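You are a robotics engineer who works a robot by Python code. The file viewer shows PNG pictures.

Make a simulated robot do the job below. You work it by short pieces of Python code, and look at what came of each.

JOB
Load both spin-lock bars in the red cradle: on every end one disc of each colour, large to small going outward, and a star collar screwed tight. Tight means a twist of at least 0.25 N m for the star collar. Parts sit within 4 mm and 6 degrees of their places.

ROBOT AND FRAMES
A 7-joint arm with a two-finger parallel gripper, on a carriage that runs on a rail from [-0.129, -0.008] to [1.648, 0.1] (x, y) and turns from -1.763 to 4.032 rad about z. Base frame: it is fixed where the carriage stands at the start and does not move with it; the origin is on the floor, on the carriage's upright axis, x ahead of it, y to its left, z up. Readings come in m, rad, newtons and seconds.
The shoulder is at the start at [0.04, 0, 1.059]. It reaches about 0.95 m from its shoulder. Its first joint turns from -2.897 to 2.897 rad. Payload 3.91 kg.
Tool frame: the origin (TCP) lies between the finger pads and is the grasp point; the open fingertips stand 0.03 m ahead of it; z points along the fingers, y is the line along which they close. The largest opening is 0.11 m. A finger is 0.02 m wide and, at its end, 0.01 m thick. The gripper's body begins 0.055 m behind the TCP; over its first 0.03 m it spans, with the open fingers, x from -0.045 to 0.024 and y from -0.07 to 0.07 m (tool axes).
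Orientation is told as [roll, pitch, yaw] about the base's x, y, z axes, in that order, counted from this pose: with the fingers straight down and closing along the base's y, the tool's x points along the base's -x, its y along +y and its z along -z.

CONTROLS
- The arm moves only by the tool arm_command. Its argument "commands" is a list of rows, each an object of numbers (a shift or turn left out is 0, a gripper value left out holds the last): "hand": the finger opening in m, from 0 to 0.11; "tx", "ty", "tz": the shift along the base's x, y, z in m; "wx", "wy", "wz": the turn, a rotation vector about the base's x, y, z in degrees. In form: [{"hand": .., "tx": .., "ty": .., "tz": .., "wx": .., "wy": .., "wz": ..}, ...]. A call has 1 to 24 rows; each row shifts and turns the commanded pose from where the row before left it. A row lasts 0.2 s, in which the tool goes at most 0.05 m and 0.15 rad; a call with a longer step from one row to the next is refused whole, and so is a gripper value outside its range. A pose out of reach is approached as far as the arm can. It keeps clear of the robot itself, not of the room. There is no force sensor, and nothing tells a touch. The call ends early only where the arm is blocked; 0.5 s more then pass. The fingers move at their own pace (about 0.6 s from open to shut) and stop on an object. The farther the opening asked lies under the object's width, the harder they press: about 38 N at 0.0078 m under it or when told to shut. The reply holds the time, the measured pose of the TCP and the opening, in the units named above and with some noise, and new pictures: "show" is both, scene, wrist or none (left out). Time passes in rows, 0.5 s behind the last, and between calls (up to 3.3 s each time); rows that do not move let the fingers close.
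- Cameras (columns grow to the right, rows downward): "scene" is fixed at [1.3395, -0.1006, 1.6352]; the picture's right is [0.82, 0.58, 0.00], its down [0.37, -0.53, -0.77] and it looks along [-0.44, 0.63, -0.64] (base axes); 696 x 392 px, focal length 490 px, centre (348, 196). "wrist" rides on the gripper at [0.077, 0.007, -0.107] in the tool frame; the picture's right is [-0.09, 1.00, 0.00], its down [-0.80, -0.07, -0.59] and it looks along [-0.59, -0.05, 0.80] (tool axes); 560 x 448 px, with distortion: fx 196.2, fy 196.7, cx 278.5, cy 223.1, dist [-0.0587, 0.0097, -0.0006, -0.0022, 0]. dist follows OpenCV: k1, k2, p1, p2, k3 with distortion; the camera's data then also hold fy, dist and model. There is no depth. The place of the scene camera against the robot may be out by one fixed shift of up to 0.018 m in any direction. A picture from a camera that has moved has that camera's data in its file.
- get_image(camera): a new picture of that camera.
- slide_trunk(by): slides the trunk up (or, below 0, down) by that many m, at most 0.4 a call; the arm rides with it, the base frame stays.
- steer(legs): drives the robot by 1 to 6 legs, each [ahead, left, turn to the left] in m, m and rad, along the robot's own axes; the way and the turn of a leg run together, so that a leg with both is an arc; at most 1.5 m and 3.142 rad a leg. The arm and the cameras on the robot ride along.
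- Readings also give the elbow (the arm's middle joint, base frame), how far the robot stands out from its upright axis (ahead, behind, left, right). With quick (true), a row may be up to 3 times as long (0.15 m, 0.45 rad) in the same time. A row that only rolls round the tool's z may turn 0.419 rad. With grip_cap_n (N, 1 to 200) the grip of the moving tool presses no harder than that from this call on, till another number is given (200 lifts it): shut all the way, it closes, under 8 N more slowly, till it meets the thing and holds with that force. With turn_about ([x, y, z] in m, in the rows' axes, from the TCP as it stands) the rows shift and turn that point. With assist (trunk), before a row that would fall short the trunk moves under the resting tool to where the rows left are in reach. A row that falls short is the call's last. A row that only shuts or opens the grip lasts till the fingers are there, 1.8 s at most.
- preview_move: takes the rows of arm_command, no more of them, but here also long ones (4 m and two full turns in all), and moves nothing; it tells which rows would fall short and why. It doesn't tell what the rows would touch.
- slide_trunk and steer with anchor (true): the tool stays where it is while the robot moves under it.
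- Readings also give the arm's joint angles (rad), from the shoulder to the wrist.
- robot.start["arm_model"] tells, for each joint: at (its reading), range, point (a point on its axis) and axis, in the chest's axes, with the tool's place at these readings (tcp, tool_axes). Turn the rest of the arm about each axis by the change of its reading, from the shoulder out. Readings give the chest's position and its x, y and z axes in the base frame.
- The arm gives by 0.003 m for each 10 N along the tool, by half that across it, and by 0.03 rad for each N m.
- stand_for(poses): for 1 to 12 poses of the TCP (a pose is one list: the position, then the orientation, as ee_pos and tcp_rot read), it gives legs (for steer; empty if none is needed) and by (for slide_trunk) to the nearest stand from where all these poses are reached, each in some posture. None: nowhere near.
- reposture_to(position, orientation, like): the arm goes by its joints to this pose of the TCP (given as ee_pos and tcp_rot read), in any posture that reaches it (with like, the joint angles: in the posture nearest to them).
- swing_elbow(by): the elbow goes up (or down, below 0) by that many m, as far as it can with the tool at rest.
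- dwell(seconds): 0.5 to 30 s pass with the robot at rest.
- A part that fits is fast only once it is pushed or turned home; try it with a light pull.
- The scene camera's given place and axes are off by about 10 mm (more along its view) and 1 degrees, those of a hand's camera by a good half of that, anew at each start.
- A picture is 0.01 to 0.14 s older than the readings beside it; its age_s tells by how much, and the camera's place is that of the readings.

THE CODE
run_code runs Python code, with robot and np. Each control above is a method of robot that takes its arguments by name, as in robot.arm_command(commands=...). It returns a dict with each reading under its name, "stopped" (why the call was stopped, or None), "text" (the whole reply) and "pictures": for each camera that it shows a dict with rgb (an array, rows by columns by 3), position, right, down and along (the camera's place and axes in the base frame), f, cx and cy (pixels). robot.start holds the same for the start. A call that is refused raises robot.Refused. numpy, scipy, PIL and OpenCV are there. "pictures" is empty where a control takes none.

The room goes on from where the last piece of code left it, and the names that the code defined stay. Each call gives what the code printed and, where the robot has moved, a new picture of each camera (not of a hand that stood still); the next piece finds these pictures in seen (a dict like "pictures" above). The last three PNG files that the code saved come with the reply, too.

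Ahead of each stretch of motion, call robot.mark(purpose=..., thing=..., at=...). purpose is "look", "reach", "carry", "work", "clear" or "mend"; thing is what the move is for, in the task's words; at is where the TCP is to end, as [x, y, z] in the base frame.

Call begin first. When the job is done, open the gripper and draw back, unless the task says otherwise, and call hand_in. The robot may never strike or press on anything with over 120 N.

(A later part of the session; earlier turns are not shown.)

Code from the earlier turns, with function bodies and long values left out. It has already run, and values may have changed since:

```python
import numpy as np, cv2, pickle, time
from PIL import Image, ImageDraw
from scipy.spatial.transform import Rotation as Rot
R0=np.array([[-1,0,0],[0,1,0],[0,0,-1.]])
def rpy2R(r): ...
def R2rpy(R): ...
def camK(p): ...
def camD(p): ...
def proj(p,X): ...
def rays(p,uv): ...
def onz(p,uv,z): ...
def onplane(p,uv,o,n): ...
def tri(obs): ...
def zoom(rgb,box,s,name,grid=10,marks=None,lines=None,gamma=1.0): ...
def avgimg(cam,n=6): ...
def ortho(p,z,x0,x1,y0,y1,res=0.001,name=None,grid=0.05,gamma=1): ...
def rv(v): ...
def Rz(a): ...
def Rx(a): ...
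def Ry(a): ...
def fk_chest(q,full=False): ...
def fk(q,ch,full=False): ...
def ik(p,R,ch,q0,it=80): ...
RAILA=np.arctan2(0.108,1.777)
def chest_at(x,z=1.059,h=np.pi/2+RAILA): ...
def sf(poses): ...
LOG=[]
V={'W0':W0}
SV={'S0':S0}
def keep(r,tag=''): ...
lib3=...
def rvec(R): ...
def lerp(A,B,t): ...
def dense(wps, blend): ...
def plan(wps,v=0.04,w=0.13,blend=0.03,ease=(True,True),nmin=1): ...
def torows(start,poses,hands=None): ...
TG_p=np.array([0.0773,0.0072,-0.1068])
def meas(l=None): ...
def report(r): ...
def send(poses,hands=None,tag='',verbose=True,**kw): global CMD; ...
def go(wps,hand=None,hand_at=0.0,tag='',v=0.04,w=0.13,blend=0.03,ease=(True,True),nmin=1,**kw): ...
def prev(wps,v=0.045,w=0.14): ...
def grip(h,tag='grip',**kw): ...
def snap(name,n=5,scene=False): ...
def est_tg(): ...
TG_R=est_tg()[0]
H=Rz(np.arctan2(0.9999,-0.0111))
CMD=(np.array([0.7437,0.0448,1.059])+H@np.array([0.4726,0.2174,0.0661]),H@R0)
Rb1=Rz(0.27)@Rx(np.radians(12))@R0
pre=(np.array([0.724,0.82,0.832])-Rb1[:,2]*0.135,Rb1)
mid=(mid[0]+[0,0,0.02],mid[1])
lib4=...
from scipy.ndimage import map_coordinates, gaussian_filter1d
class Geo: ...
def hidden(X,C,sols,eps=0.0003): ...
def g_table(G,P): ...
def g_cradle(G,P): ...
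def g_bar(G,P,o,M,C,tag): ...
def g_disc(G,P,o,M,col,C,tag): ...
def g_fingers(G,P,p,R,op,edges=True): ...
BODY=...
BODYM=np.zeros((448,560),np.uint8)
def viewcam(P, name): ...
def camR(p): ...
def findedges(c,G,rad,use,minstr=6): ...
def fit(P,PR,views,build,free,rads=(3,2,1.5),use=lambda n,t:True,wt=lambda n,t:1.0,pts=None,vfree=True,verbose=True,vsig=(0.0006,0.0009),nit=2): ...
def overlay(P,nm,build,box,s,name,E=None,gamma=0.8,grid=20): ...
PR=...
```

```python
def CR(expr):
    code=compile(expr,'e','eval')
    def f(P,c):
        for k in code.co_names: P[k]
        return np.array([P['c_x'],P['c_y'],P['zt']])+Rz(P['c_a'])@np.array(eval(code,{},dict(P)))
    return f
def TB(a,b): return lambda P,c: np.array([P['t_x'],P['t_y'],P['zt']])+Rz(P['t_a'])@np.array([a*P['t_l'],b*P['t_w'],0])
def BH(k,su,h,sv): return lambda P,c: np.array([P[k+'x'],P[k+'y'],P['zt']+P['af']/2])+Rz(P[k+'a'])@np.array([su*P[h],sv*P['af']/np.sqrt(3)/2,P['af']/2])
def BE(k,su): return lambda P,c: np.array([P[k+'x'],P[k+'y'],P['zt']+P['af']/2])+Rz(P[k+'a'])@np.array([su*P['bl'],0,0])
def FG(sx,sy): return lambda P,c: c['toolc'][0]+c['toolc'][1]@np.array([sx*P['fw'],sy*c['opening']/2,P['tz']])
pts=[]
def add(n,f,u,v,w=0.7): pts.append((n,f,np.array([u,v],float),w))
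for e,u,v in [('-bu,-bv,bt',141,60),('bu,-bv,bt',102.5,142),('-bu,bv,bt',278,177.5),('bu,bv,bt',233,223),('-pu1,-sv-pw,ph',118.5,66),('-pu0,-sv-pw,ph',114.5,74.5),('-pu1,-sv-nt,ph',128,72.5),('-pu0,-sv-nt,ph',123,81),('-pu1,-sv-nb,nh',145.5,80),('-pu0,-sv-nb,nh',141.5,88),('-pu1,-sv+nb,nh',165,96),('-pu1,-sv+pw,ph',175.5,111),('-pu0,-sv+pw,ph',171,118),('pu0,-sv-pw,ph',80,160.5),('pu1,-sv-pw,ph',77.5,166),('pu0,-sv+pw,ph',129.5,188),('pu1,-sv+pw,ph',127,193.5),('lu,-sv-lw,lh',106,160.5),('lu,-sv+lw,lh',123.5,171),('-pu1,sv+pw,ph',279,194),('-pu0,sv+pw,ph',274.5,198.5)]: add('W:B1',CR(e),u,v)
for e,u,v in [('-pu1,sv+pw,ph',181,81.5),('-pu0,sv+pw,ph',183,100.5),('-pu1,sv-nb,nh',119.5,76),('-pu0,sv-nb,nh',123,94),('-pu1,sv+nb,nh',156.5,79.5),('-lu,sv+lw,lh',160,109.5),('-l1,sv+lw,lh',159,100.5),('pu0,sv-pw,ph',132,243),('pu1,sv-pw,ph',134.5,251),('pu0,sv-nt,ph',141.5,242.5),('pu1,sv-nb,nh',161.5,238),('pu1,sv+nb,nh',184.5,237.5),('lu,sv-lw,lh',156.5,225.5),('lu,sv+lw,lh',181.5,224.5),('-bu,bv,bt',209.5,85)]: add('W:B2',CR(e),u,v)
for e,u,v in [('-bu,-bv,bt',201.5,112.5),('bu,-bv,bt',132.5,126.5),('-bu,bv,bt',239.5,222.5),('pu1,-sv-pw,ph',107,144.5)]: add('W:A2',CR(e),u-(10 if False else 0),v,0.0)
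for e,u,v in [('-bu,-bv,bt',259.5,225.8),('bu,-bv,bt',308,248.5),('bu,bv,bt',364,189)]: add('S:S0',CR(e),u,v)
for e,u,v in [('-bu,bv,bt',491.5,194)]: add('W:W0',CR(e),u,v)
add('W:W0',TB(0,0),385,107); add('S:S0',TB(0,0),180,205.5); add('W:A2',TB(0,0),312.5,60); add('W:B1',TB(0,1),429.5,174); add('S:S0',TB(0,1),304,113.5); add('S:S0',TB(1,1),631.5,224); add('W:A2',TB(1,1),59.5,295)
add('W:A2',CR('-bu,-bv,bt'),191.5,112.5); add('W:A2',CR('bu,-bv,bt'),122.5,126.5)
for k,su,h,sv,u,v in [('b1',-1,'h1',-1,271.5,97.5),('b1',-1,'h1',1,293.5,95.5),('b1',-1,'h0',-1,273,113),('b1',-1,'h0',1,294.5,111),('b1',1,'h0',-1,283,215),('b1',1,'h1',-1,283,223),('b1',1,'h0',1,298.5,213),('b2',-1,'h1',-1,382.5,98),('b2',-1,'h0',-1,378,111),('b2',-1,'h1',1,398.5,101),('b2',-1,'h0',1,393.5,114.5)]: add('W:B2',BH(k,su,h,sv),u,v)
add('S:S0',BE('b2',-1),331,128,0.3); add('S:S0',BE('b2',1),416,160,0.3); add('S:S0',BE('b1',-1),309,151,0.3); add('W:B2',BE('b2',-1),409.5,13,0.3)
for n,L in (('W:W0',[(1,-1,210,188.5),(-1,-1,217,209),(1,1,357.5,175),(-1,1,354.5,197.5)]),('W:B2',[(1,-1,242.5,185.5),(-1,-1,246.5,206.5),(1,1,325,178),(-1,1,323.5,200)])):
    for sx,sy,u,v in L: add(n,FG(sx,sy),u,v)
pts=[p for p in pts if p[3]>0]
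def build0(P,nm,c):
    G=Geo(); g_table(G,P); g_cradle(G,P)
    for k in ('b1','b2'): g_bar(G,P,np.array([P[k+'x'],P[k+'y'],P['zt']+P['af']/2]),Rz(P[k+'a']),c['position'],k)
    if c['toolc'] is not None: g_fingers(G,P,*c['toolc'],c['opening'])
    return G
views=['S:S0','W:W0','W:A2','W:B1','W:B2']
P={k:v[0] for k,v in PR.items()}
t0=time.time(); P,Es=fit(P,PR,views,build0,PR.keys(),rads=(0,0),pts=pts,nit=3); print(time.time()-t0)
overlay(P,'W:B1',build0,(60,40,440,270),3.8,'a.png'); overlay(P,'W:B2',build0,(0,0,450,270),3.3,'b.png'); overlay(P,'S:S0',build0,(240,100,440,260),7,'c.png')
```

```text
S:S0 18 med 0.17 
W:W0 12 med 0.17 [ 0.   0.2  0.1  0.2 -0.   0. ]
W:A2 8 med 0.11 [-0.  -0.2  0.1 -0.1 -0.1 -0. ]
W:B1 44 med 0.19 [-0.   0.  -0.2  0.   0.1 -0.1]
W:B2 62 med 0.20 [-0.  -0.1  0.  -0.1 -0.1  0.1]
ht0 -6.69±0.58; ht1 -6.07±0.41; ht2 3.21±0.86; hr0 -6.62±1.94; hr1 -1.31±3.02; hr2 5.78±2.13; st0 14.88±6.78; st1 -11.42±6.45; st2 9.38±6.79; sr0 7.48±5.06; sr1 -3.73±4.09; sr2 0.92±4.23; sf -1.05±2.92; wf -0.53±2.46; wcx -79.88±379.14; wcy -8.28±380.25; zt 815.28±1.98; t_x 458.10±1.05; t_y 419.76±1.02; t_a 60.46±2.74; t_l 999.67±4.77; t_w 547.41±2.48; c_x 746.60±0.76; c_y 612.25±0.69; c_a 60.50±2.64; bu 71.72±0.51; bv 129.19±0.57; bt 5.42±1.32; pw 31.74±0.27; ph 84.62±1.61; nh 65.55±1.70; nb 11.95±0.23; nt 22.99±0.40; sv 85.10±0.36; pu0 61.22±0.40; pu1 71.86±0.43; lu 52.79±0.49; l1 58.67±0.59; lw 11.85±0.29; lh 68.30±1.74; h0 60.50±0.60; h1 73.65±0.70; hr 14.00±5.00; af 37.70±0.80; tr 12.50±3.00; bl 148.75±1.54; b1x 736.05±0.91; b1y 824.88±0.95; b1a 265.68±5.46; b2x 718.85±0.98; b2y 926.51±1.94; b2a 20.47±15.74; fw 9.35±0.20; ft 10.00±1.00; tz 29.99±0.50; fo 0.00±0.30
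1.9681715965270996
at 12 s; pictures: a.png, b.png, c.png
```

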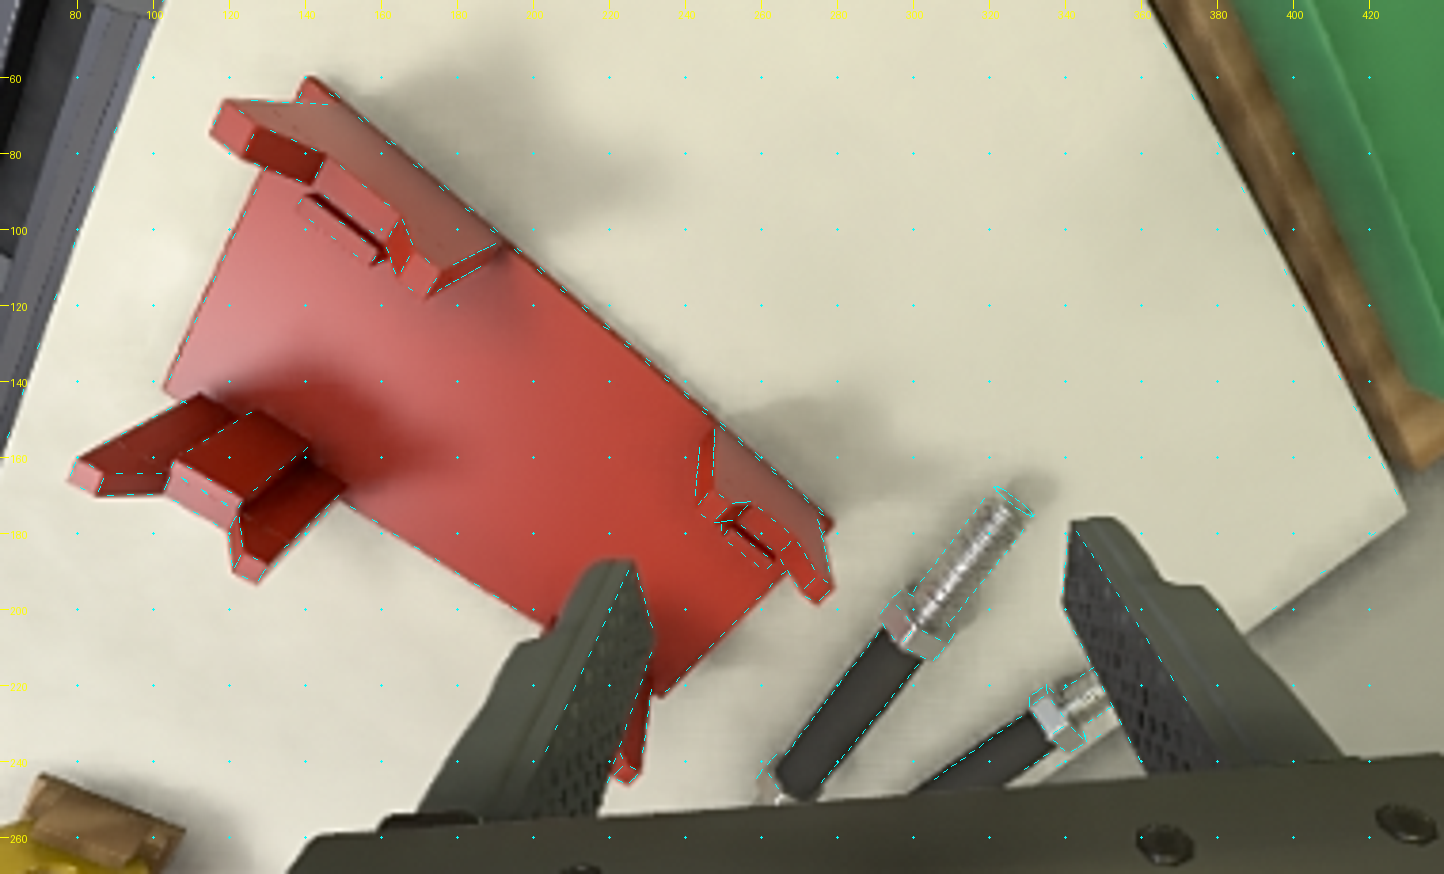

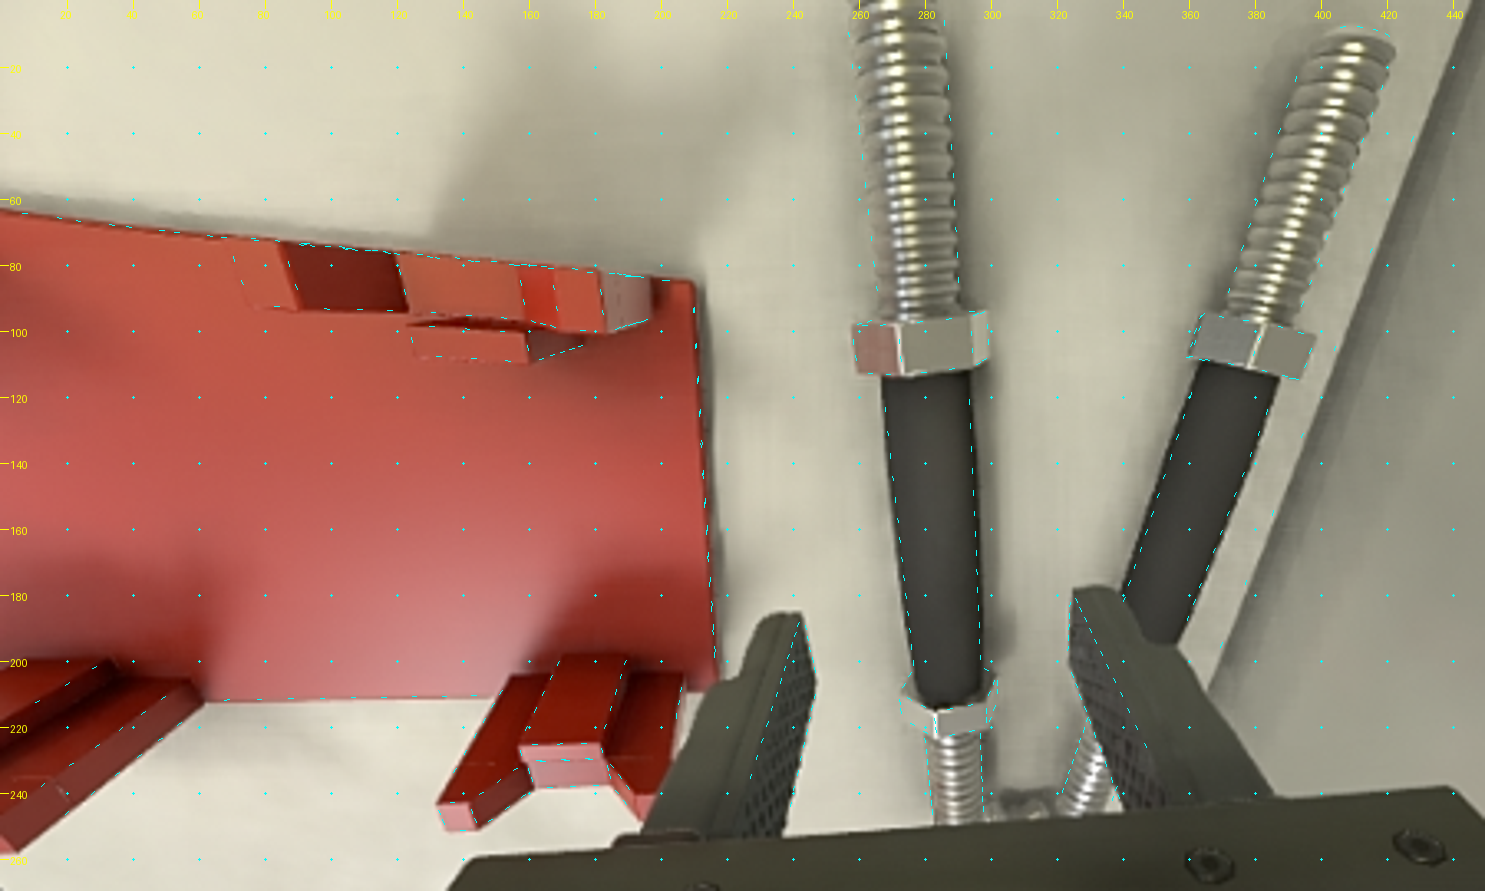

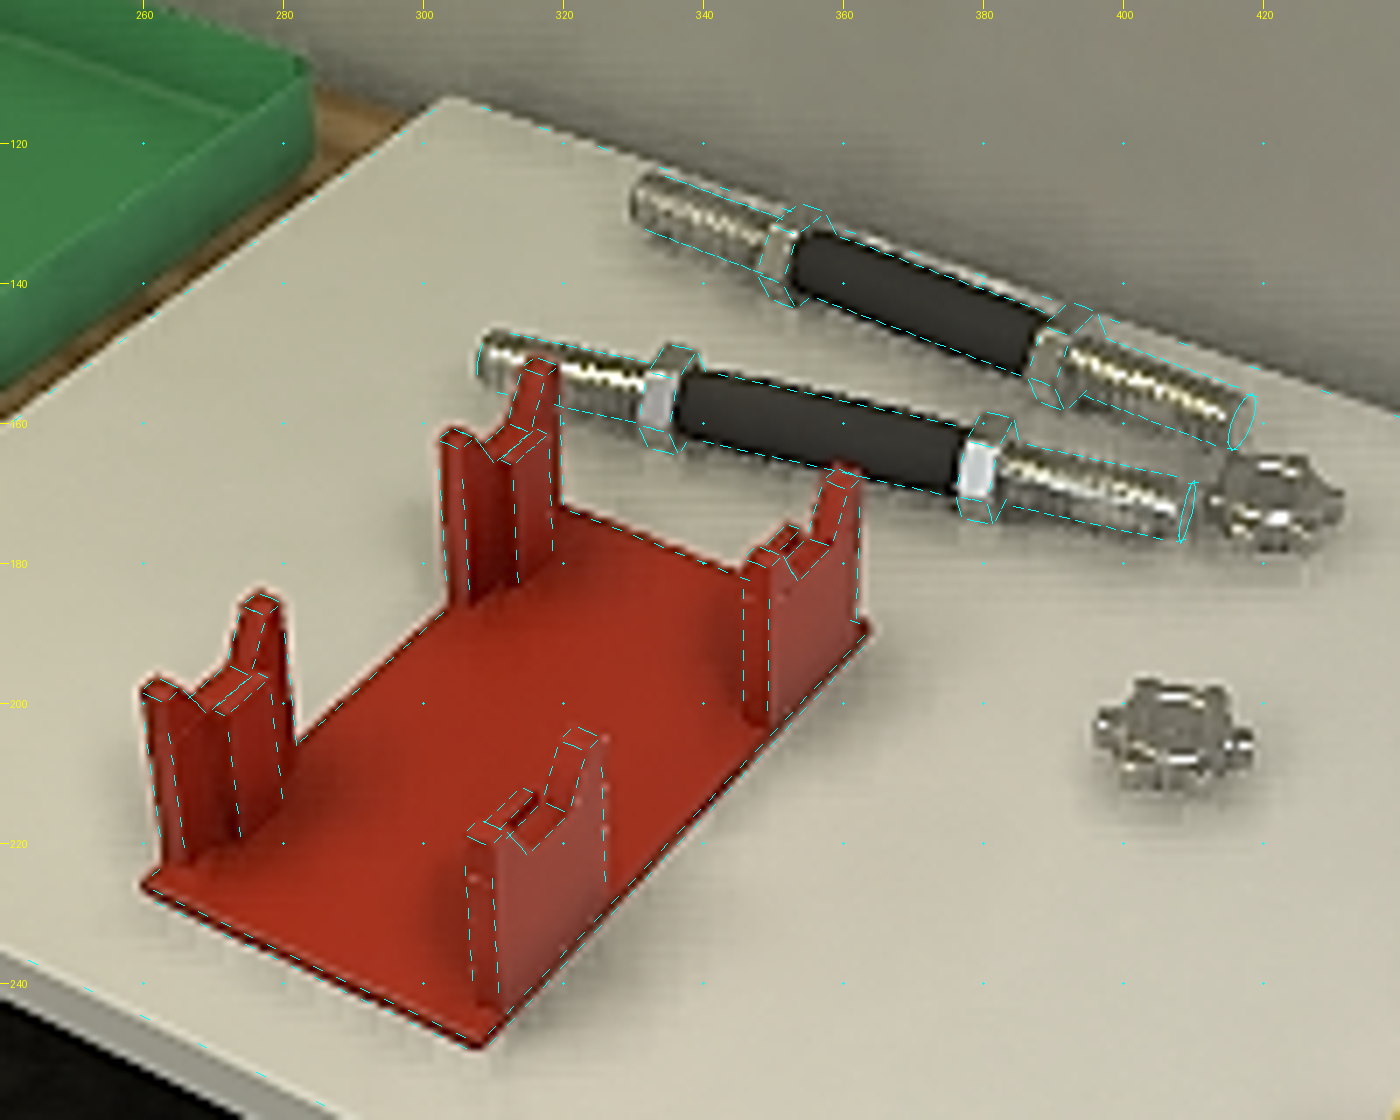

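```python
views=['S:S0','W:W0','W:A1','W:A2','W:B1','W:B2']
PR['t_a']=(RAILA,0.001); PR['fw']=(0.01,0.001)
def use0(n,t): return not (t in('ffront','crlow') or t.endswith('e') and t[0]=='b')
def wt0(n,t): return {'crbase':0.4,'tab':0.5,'b1t':0.3,'b2t':0.3,'fback':0.6,'ftip':0.6}.get(t,1.0)
t0=time.time(); P,Es=fit(P,PR,views,build0,PR.keys(),rads=(2.5,1.5,1.2),use=use0,wt=wt0,pts=[(a,b,c,0.3*d) for a,b,c,d in pts]); print(time.time()-t0)
overlay(P,'W:B2',build0,(200,160,400,260),7,'a.png',Es['W:B2'],gamma=0.6); overlay(P,'W:B2',build0,(60,0,440,130),4,'b.png',Es['W:B2'])
```

```text
S:S0 605 med 0.15 
W:W0 338 med 0.17 [-0.   0.1  0.1 -0.1  0.   0.1]
W:A1 49 med 0.16 [-0.   0.2  0.1  0.2  0.1  0. ]
W:A2 354 med 0.12 [-0.5 -0.4 -0.  -0.2  0.5  0.2]
W:B1 481 med 0.14 [ 0.3 -0.  -0.5 -0.1  0.   0.1]
W:B2 435 med 0.20 [ 0.3  0.1  0.3 -0.4 -0.4 -0.5]
ht0 -5.79±0.53; ht1 -6.00±0.19; ht2 2.23±0.83; hr0 -4.57±0.85; hr1 -3.65±1.43; hr2 5.56±0.94; st0 5.48±2.56; st1 -11.99±2.47; st2 8.49±2.75; sr0 9.41±1.25; sr1 -7.87±1.34; sr2 -2.79±1.26; sf -1.37±2.66; wf -1.19±1.48; wcx -296.17±253.02; wcy 34.84±303.98; zt 817.05±1.11; t_x 457.71±0.53; t_y 419.32±0.55; t_a 60.71±0.79; t_l 999.80±1.52; t_w 549.07±1.01; c_x 746.29±0.53; c_y 612.10±0.45; c_a 61.02±1.03; bu 73.16±0.28; bv 130.55±0.37; bt 5.54±0.52; pw 31.75±0.08; ph 85.85±0.34; nh 66.65±0.36; nb 11.57±0.11; nt 23.28±0.11; sv 85.05±0.14; pu0 60.71±0.12; pu1 71.96±0.13; lu 52.31±0.18; l1 58.51±0.19; lw 11.86±0.13; lh 69.49±0.39; h0 60.04±0.18; h1 74.05±0.21; hr 15.72±0.08; af 38.19±0.22; tr 11.79±0.29; bl 146.64±7.38; b1x 735.92±0.58; b1y 824.44±0.66; b1a 268.91±2.05; b2x 718.81±0.61; b2y 924.66±0.83; b2a 12.37±3.27; fw 9.59±0.44; ft 10.00±1.00; tz 29.99±0.50; fo 0.34±0.19
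10.9115149974823
at 12 s; pictures: a.png, b.png
```

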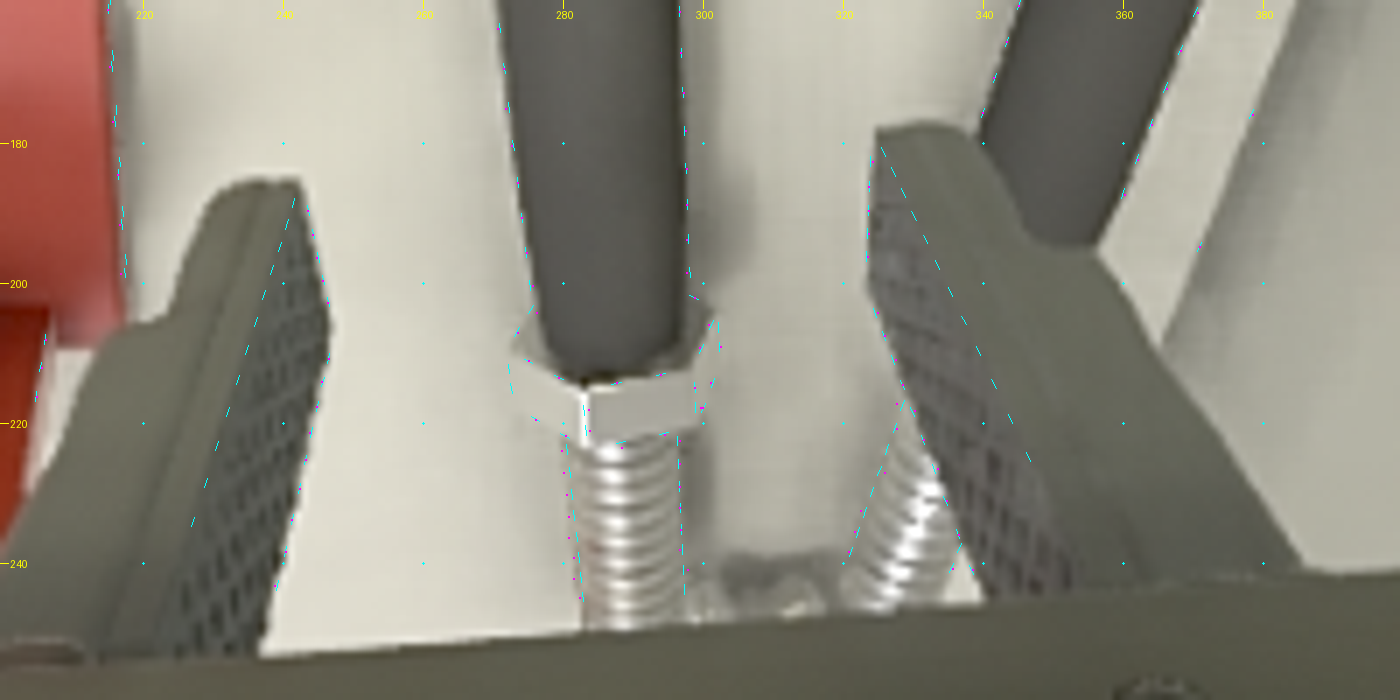

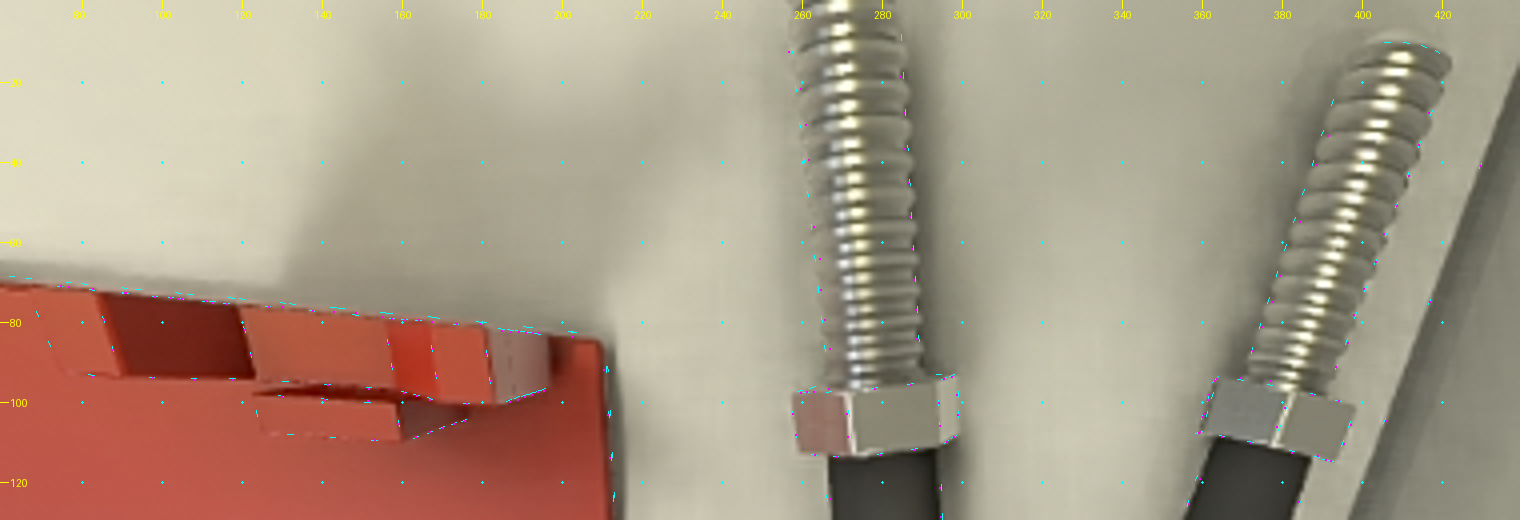

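```python
def chest(l):
    return list(l['chest position'])+[np.arctan2(l['chest axes'][0][1],l['chest axes'][0][0])]
for l in LOG:
    p,R=fk(np.array(l['joint angles']),chest(l)); m=meas(l)
    print(l['tag'],'fk-meas',np.round((p-m[0])*1e3,1),np.round(rvec(R@m[1].T)*1e3,1), 'fk-cmd' , np.round((p-l['cmd'][0])*1e3,1) if 'cmd' in l else '', np.round(rvec(R@l['cmd'][1].T)*1e3,1) if 'cmd' in l else '', chest(l))
for tilt in (0,4,6,8):
    R=Rz(P['b1a'])@Rx(np.radians(tilt))@R0; c=np.array([P['b1x'],P['b1y'],P['zt']+0.019])
    print(tilt,prev([(c-R[:,2]*0.08,R),(c-R[:,2]*0.02,R),(c-R[:,2]*0.02+[0,-0.02,0.1],R)]))
for tilt in (24,26,28,30,32):
    R=Rz(P['b2a'])@Rx(np.radians(tilt))@R0; c=np.array([P['b2x'],P['b2y'],P['zt']+0.019])
    print(tilt,prev([(c-R[:,2]*0.08,R),(c-R[:,2]*0.025,R)]))
```

```text
start fk-meas [ 0.7 -0.9 -1.3] [ 0.5  0.3 -0.4] fk-cmd   [0.0007, -0.0004, 1.0584, np.float64(0.0)]
steer1 fk-meas [ 1.2 -1.2 -0.5] [-1.1  1.6 -1.3] fk-cmd   [0.7438, 0.0449, 1.059, np.float64(-0.02870359906253211)]
steer2 fk-meas [-0.2 -1.8 -0.2] [-0.8  1.6  1.9] fk-cmd   [0.7437, 0.0447, 1.059, np.float64(1.5818969809258323)]
 fk-meas [ 0.9 -0.8 -0.8] [0.1 1.4 0.1] fk-cmd [-0.2  0.6  1.8] [-4.1 -2.5  0. ] [0.7438, 0.0448, 1.059, np.float64(1.5810969925694744)]
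 fk-meas [ 0.5 -0.4  0.5] [ 1.7  0.2 -3.2] fk-cmd [-2.  -0.9 -0.4] [ 1.8  2.2 -2.5] [0.7424, 0.0452, 1.0583, np.float64(1.5810969925694744)]
0 every row is in reach
4 every row is in reach
6 every row is in reach
8 every row is in reach
24 would fall short: row 2 (row 2: the arm is stretched; short by 0.009 m and 0.0 rad; no clear posture reaches the last pose from here; it does with the tool turned by [0.524, 0.0, 0.0] rad about the base axes; with assist the robot looks for a place from which the rows are in reach)
26 every row is in reach
28 every row is in reach
30 every row is in reach
32 every row is in reach
at 12 s; pictures: scene, wrist
```

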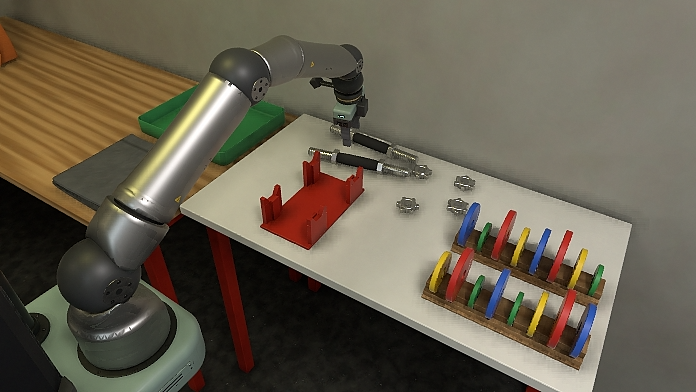

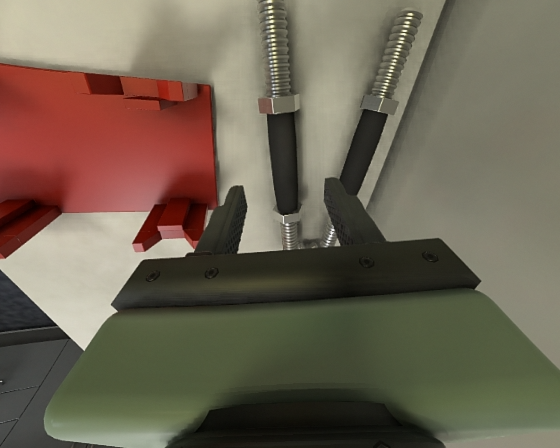

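```python
STAND=[2]  # log index from which the carriage has stood still
def chest_avg(i):
    s0=max(k for k in STAND if k<=i) if i>=STAND[0] else i
    e=min([k for k in STAND if k>s0]+[len(LOG)]) if i>=STAND[0] else i+1
    A=np.array([chest(l) for l in LOG[s0:e]]); c=A.mean(0)
    near=np.abs(A[:,2]-LOG[i]['chest position'][2])<0.002; c[2]=A[near,2].mean(); return c
def meas(l=None):
    l=l or LOG[-1]; i=[k for k,x in enumerate(LOG) if x is l][0]
    R1=rpy2R(l['tcp_rot']); p1=np.array(l['ee_pos']); R2=camR(l['cam'])@TG_R.T
    p3,R3=fk(np.array(l['joint angles']),chest_avg(i))
    R=Rot.from_matrix([R1,R2,R3]).mean(weights=[1,1,0.8]).as_matrix(); p2=l['cam']['position']-R@TG_p
    return (p1+p2+p3)/3,R
Rb1=Rz(P['b1a'])@Rx(np.radians(4))@R0; cb1=np.array([P['b1x'],P['b1y'],P['zt']+0.019])
g=cb1-Rb1[:,2]*0.018
robot.mark(purpose='reach',thing='near spin-lock bar',at=[float(x) for x in g])
go([(g-Rb1[:,2]*0.045,Rb1),(g,Rb1)],v=[0.035,0.02]); snap('B3')
P,Es=fit(P,PR,['W:B3'],build0,[],rads=(3,1.5),use=use0,wt=wt0)
c=viewcam(P,'W:B3'); print('bar centre in tool',c['toolc'][1].T@(cb1-c['toolc'][0]))
overlay(P,'W:B3',build0,(0,0,560,290),2.7,'a.png')
```

```text
t 13.8 stop None p [0.7351 0.8244 0.8568] err mm [-1.2  1.1  2.8] rot err mrad [5.1 0.6 4.7] open 0.0604 q [0.047, 1.248, 0.133, 0.661, -0.115, 1.164, 1.339] chest z 1.0582
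W:B3 155 med 0.33 [-0.2  0.7 -0.5 -0.7 -0.1  0.8]

bar centre in tool [-0.0009 -0.0024  0.0201]
at 14 s; pictures: scene, wrist, a.png
```

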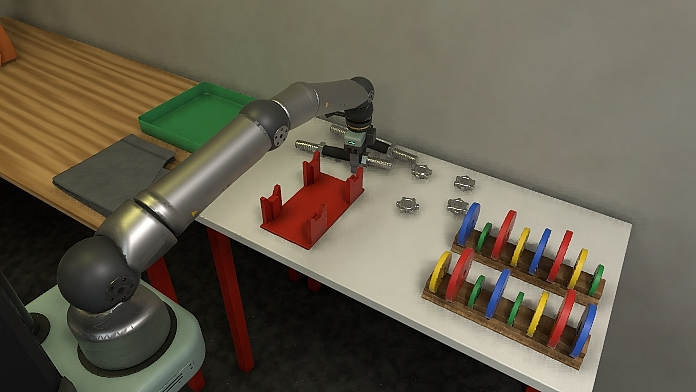

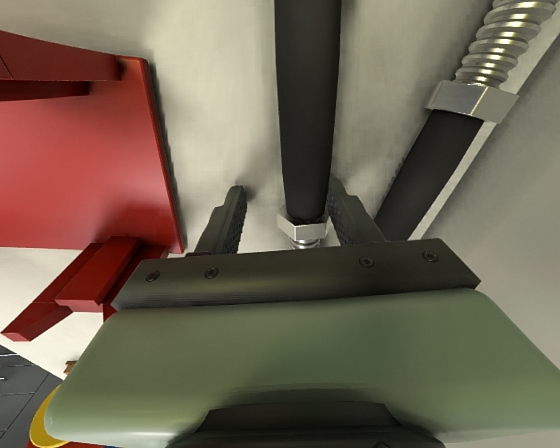

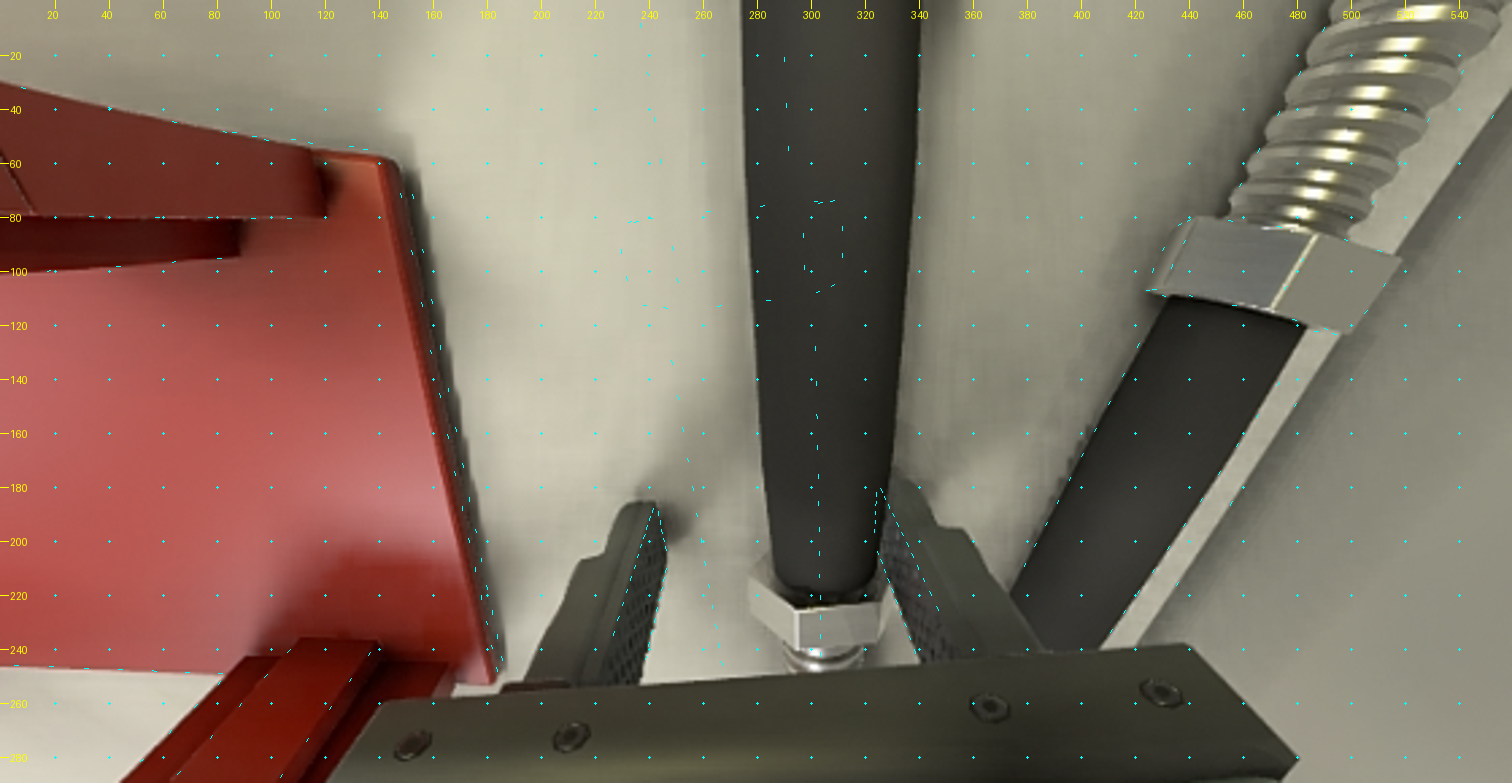

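```python
SV['B3']=avgimg('scene',6)
a=zoom(SV['B2']['rgb'],(280,110,490,220),6,None,grid=20); b=zoom(SV['B3']['rgb'],(280,110,490,220),6,None,grid=20)
im=Image.new('RGB',(a.width,a.height*2)); im.paste(a,(0,0)); im.paste(b,(0,a.height)); im.save('a.png')
c=viewcam(P,'W:B3'); zt=P['zt']
print(onz(c,[(294.5,224),(320.5,222.5),(294,239.5)],zt+0.038))
print(onz(c,[(307,5),(305,200)],zt+0.019))
cs=viewcam(P,'S:B3'); print(onz(cs,[(297,144),(392,165)],zt+0.019))
d=np.abs(SV['B3']['rgb']-SV['S0']['rgb']).sum(2); Image.fromarray(np.clip(d*2,0,255).astype(np.uint8)).resize((1392,784)).save('b.png')
```

```text
[[0.7421 0.833  0.855 ]
 [0.7387 0.8507 0.855 ]
 [0.7558 0.8358 0.855 ]]
[[0.6337 0.8171 0.836 ]
 [0.733  0.8418 0.836 ]]
[[0.5425 0.7915 0.836 ]
 [0.8227 0.8661 0.836 ]]
at 14 s; pictures: a.png, b.png
```

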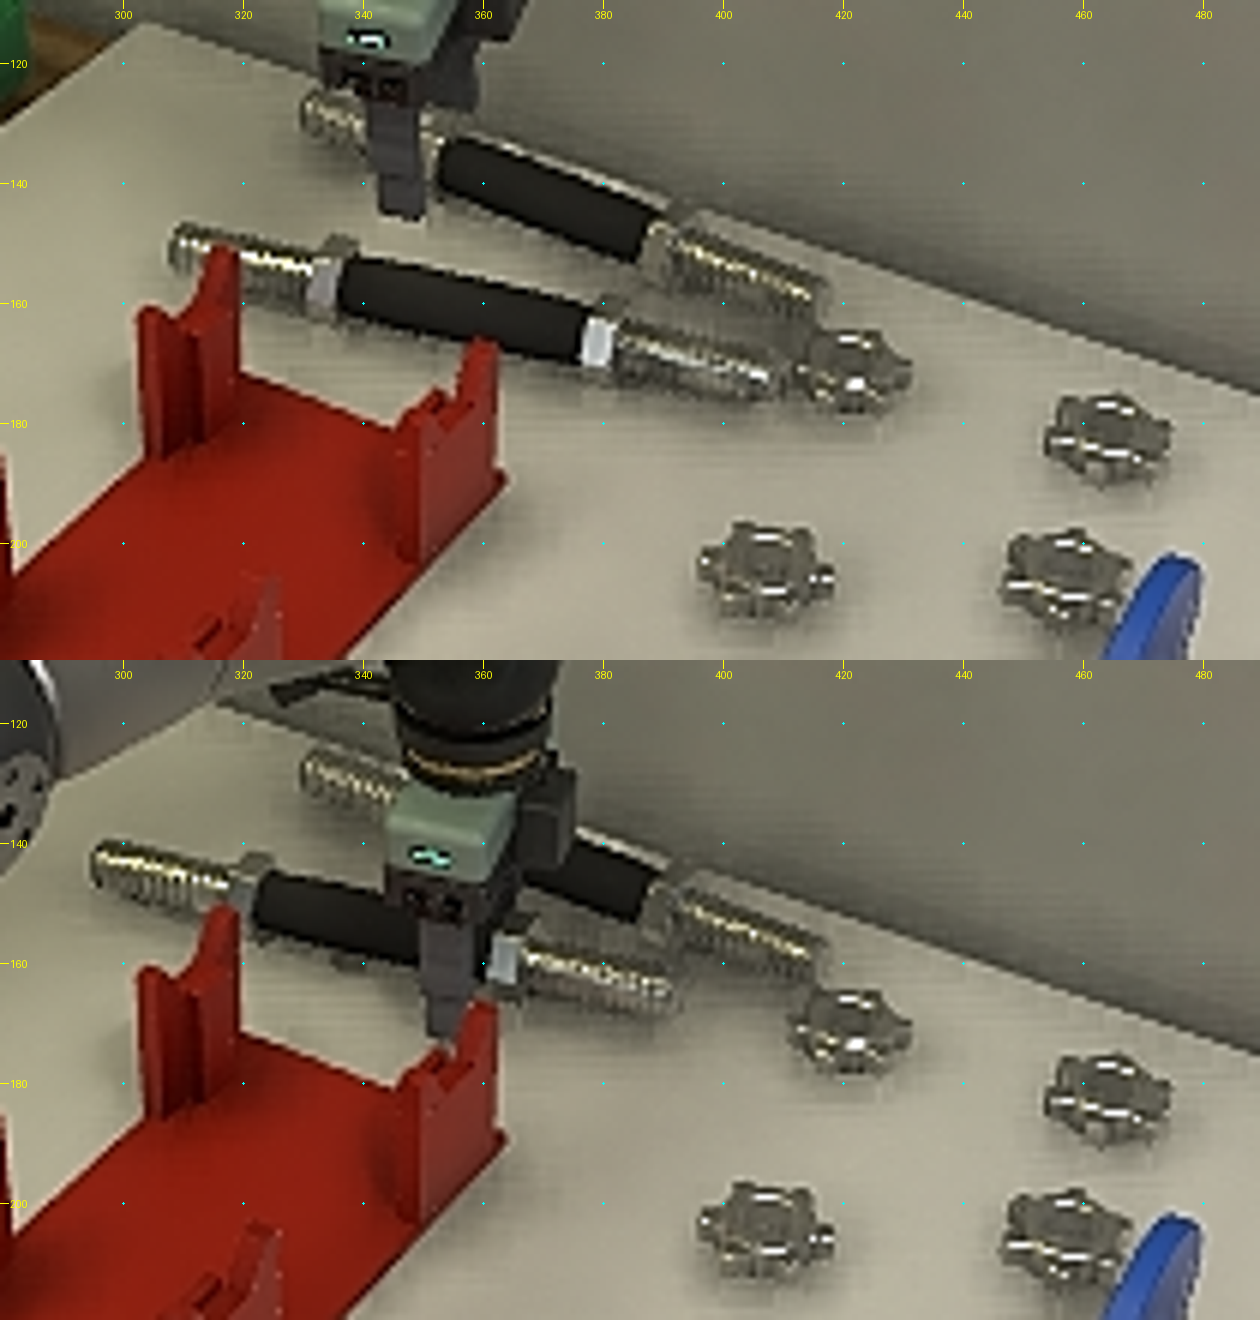

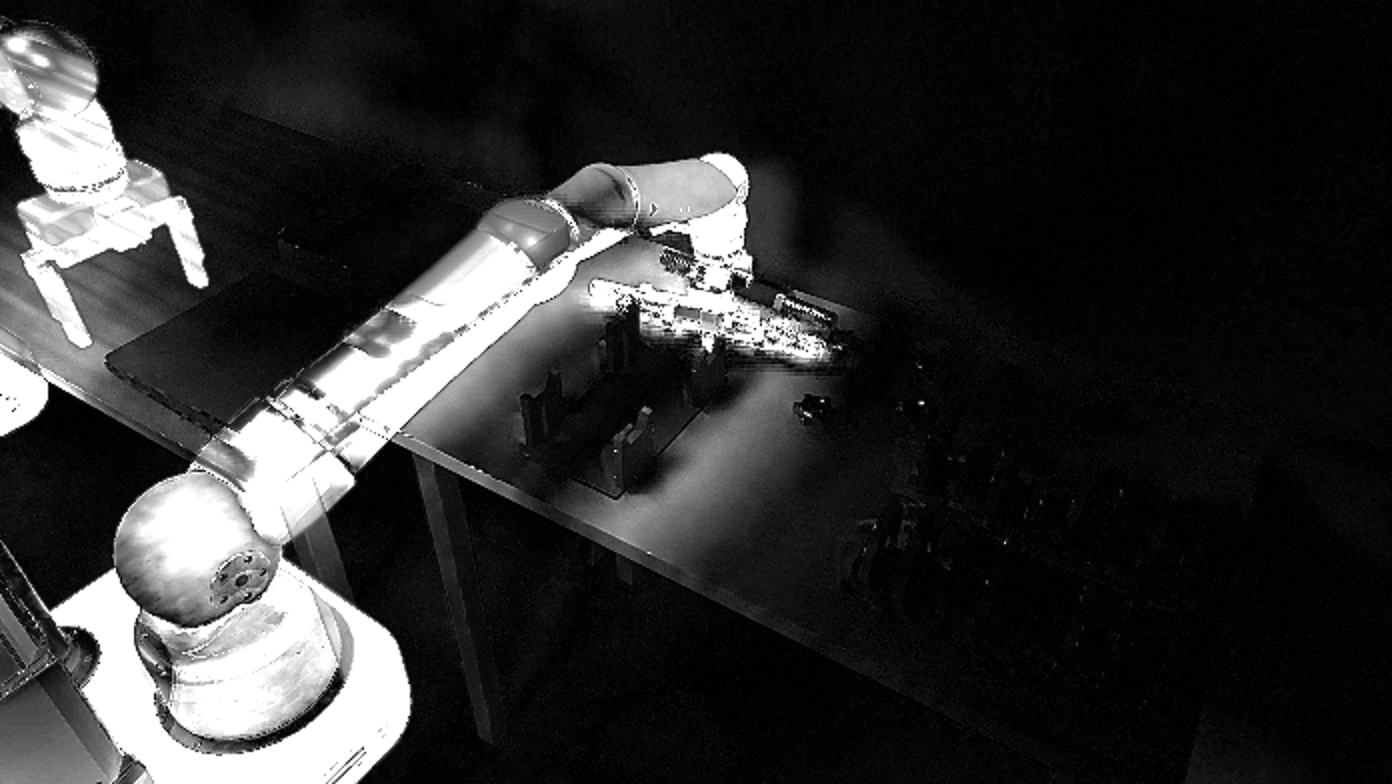

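```python
PR.update(b1nx=(0.6825,0.01),b1ny=(0.829,0.01),b1na=(0.245,0.05)); 
for k in ('b1nx','b1ny','b1na'): P[k]=PR[k][0]
BARS={'S0':('b1','b2'),'W0':('b1','b2'),'A1':('b1','b2'),'A2':('b1','b2'),'B1':('b1','b2'),'B2':('b1','b2'),'B3':('b1n','b2')}
def build0(P,nm,c):
    G=Geo(); g_table(G,P); g_cradle(G,P)
    for k in BARS.get(nm[2:],('b1n','b2')): g_bar(G,P,np.array([P[k+'x'],P[k+'y'],P['zt']+P['af']/2]),Rz(P[k+'a']),c['position'],k)
    if c['toolc'] is not None: g_fingers(G,P,*c['toolc'],c['opening'])
    return G
for k in V: V[k]['tool']=meas(LOG[V[k]['log']])
def use0(n,t): return not (t in('ffront','crlow') or t.endswith('e') and t[0]=='b')
def wt0(n,t): return {'crbase':0.15,'tab':0.5,'b1t':0.2,'b1nt':0.2,'b2t':0.2,'fback':0.6,'ftip':0.6}.get(t,1.0)
P['bu']=0.072; P['bv']=0.1295;P['bt']=0.004
P,Es=fit(P,PR,['W:B3'],build0,['b1nx','b1ny','b1na'],rads=(6,4,2),use=use0,wt=wt0)
views=['S:S0','W:W0','W:A1','W:A2','W:B1','W:B2','W:B3']
P,Es=fit(P,PR,views,build0,PR.keys(),rads=(1.5,1.2),use=use0,wt=wt0,pts=[(a,b,c,0.3*d) for a,b,c,d in pts],vsig=(0.0005,0.0007))
overlay(P,'W:B3',build0,(0,0,560,290),2.7,'a.png'); overlay(P,'S:B3',build0,(280,110,440,200),8,'b.png')
c=viewcam(P,'W:B3'); cb1=np.array([P['b1nx'],P['b1ny'],P['zt']+0.019]); print('bar centre in tool',c['toolc'][1].T@(cb1-c['toolc'][0]))
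```

```text
W:B3 192 med 0.33 [-0.2  0.7 -0.6 -0.7 -0.2  0.9]
b1nx 682.21±0.21; b1ny 829.23±0.14; b1na 247.16±1.94
S:S0 605 med 0.17 
W:W0 339 med 0.18 [-0.   0.1  0.1  0.1  0.   0.1]
W:A1 49 med 0.19 [-0.   0.2  0.1  0.2  0.   0. ]
W:A2 356 med 0.13 [-0.4 -0.2 -0.  -0.1  0.3  0. ]
W:B1 482 med 0.15 [ 0.3 -0.1 -0.2 -0.1 -0.1 -0.1]
W:B2 441 med 0.21 [ 0.1 -0.3  0.2 -0.2 -0.2 -0.2]
W:B3 183 med 0.18 [-0.1  0.3 -0.2 -0.1 -0.   0.2]
ht0 -5.48±0.48; ht1 -5.99±0.17; ht2 2.02±0.78; hr0 -4.39±0.73; hr1 -3.57±1.30; hr2 5.60±0.82; st0 4.90±2.43; st1 -12.85±2.42; st2 8.75±2.69; sr0 9.83±1.21; sr1 -8.00±1.31; sr2 -2.95±1.20; sf -1.51±2.65; wf -2.13±1.24; wcx -332.56±235.41; wcy -136.71±284.12; zt 817.92±0.92; t_x 457.65±0.48; t_y 418.73±0.51; t_a 60.63±0.75; t_l 999.53±1.30; t_w 548.93±0.81; c_x 746.04±0.43; c_y 611.46±0.33; c_a 60.67±0.94; bu 72.77±0.67; bv 130.37±0.82; bt 4.62±1.17; pw 31.73±0.08; ph 85.49±0.30; nh 66.40±0.32; nb 11.58±0.11; nt 23.26±0.11; sv 85.02±0.11; pu0 60.64±0.10; pu1 71.94±0.11; lu 52.16±0.11; l1 58.56±0.18; lw 11.86±0.11; lh 69.48±0.31; h0 60.04±0.16; h1 73.96±0.18; hr 15.84±0.06; af 38.15±0.17; tr 11.70±0.33; bl 146.65±7.26; b1x 735.76±0.47; b1y 823.71±0.44; b1a 268.76±2.04; b2x 718.75±0.49; b2y 923.99±0.56; b2a 11.34±2.53; fw 9.44±0.42; ft 10.00±1.00; tz 29.93±0.49; fo 0.45±0.17; b1nx 682.07±0.51; b1ny 828.59±0.44; b1na 247.04±2.22
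bar centre in tool [0.0499 0.0166 0.0209]
at 14 s; pictures: a.png, b.png
```

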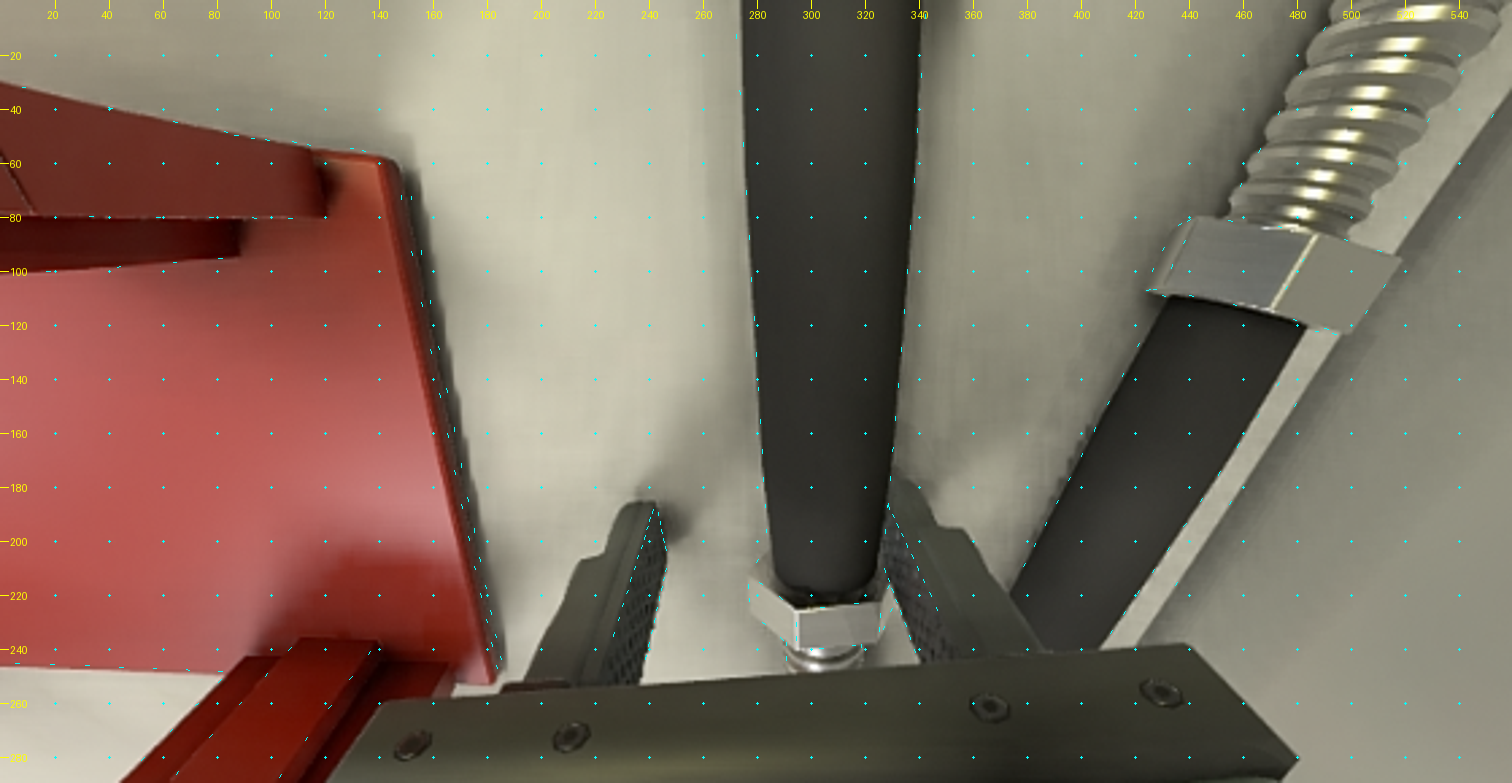

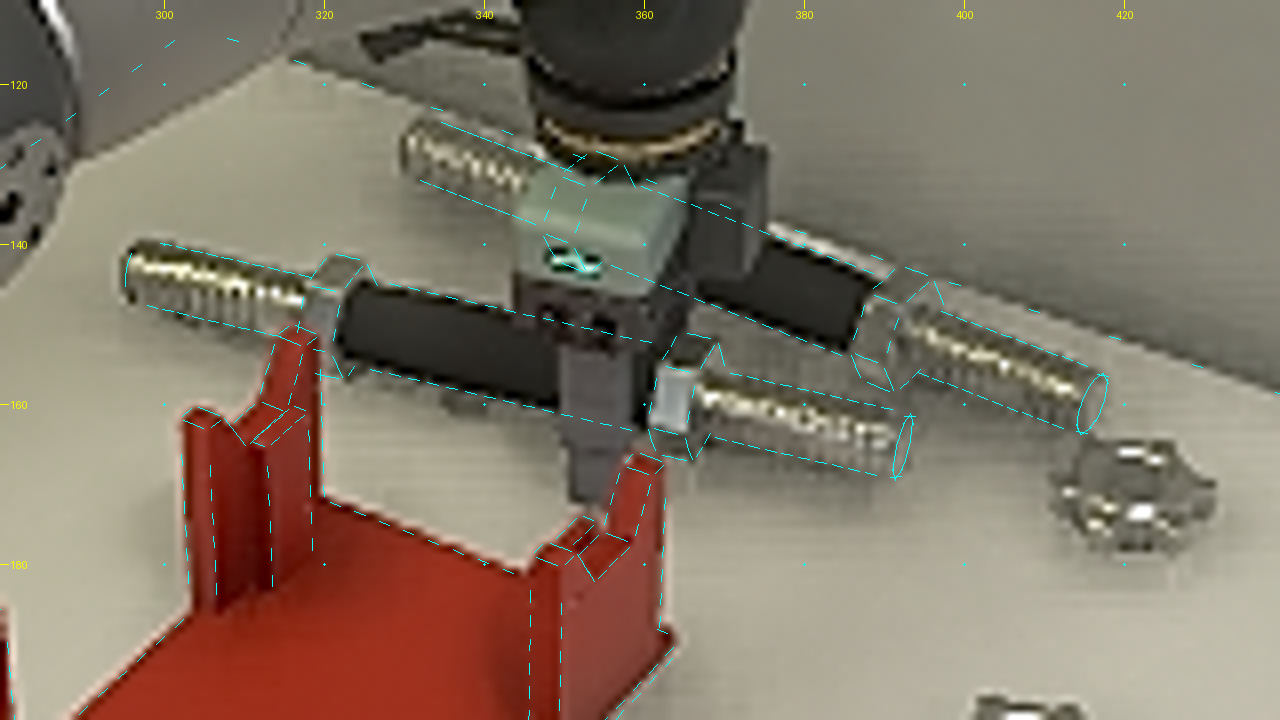

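```python
Rb1=Rz(P['b1na'])@Rx(np.radians(4))@R0
g=cb1-Rb1[:,2]*0.019
robot.mark(purpose='mend',thing='near spin-lock bar, which has shifted',at=[float(x) for x in g])
go([(g-Rb1[:,0]*0.042,Rb1),(g,Rb1)],v=0.018,blend=0.012); snap('B4',scene=True)
P2,Es=fit(P,PR,['W:B4'],build0,['b1nx','b1ny','b1na'],rads=(3,1.5),use=use0,wt=wt0)
c=viewcam(P2,'W:B4'); print('bar centre in tool',c['toolc'][1].T@(np.array([P2['b1nx'],P2['b1ny'],P['zt']+0.019])-c['toolc'][0]))
overlay(P2,'W:B4',build0,(0,0,560,290),2.7,'a.png')
```

```text
t 15.2 stop None p [0.681  0.829  0.8555] err mm [-1.4  1.7 -0.4] rot err mrad [-0.9 -2.4 -0.4] open 0.06 q [-0.038, 1.295, 0.117, 0.565, -0.112, 1.216, 1.436] chest z 1.0583
W:B4 180 med 0.21 [ 0.1 -0.4  0.2 -0.3 -0.   0.1]
b1nx 682.25±0.12; b1ny 828.39±0.15; b1na 245.53±2.04
bar centre in tool [-0.001  -0.0018  0.0187]
at 15 s; pictures: scene, wrist, a.png
```

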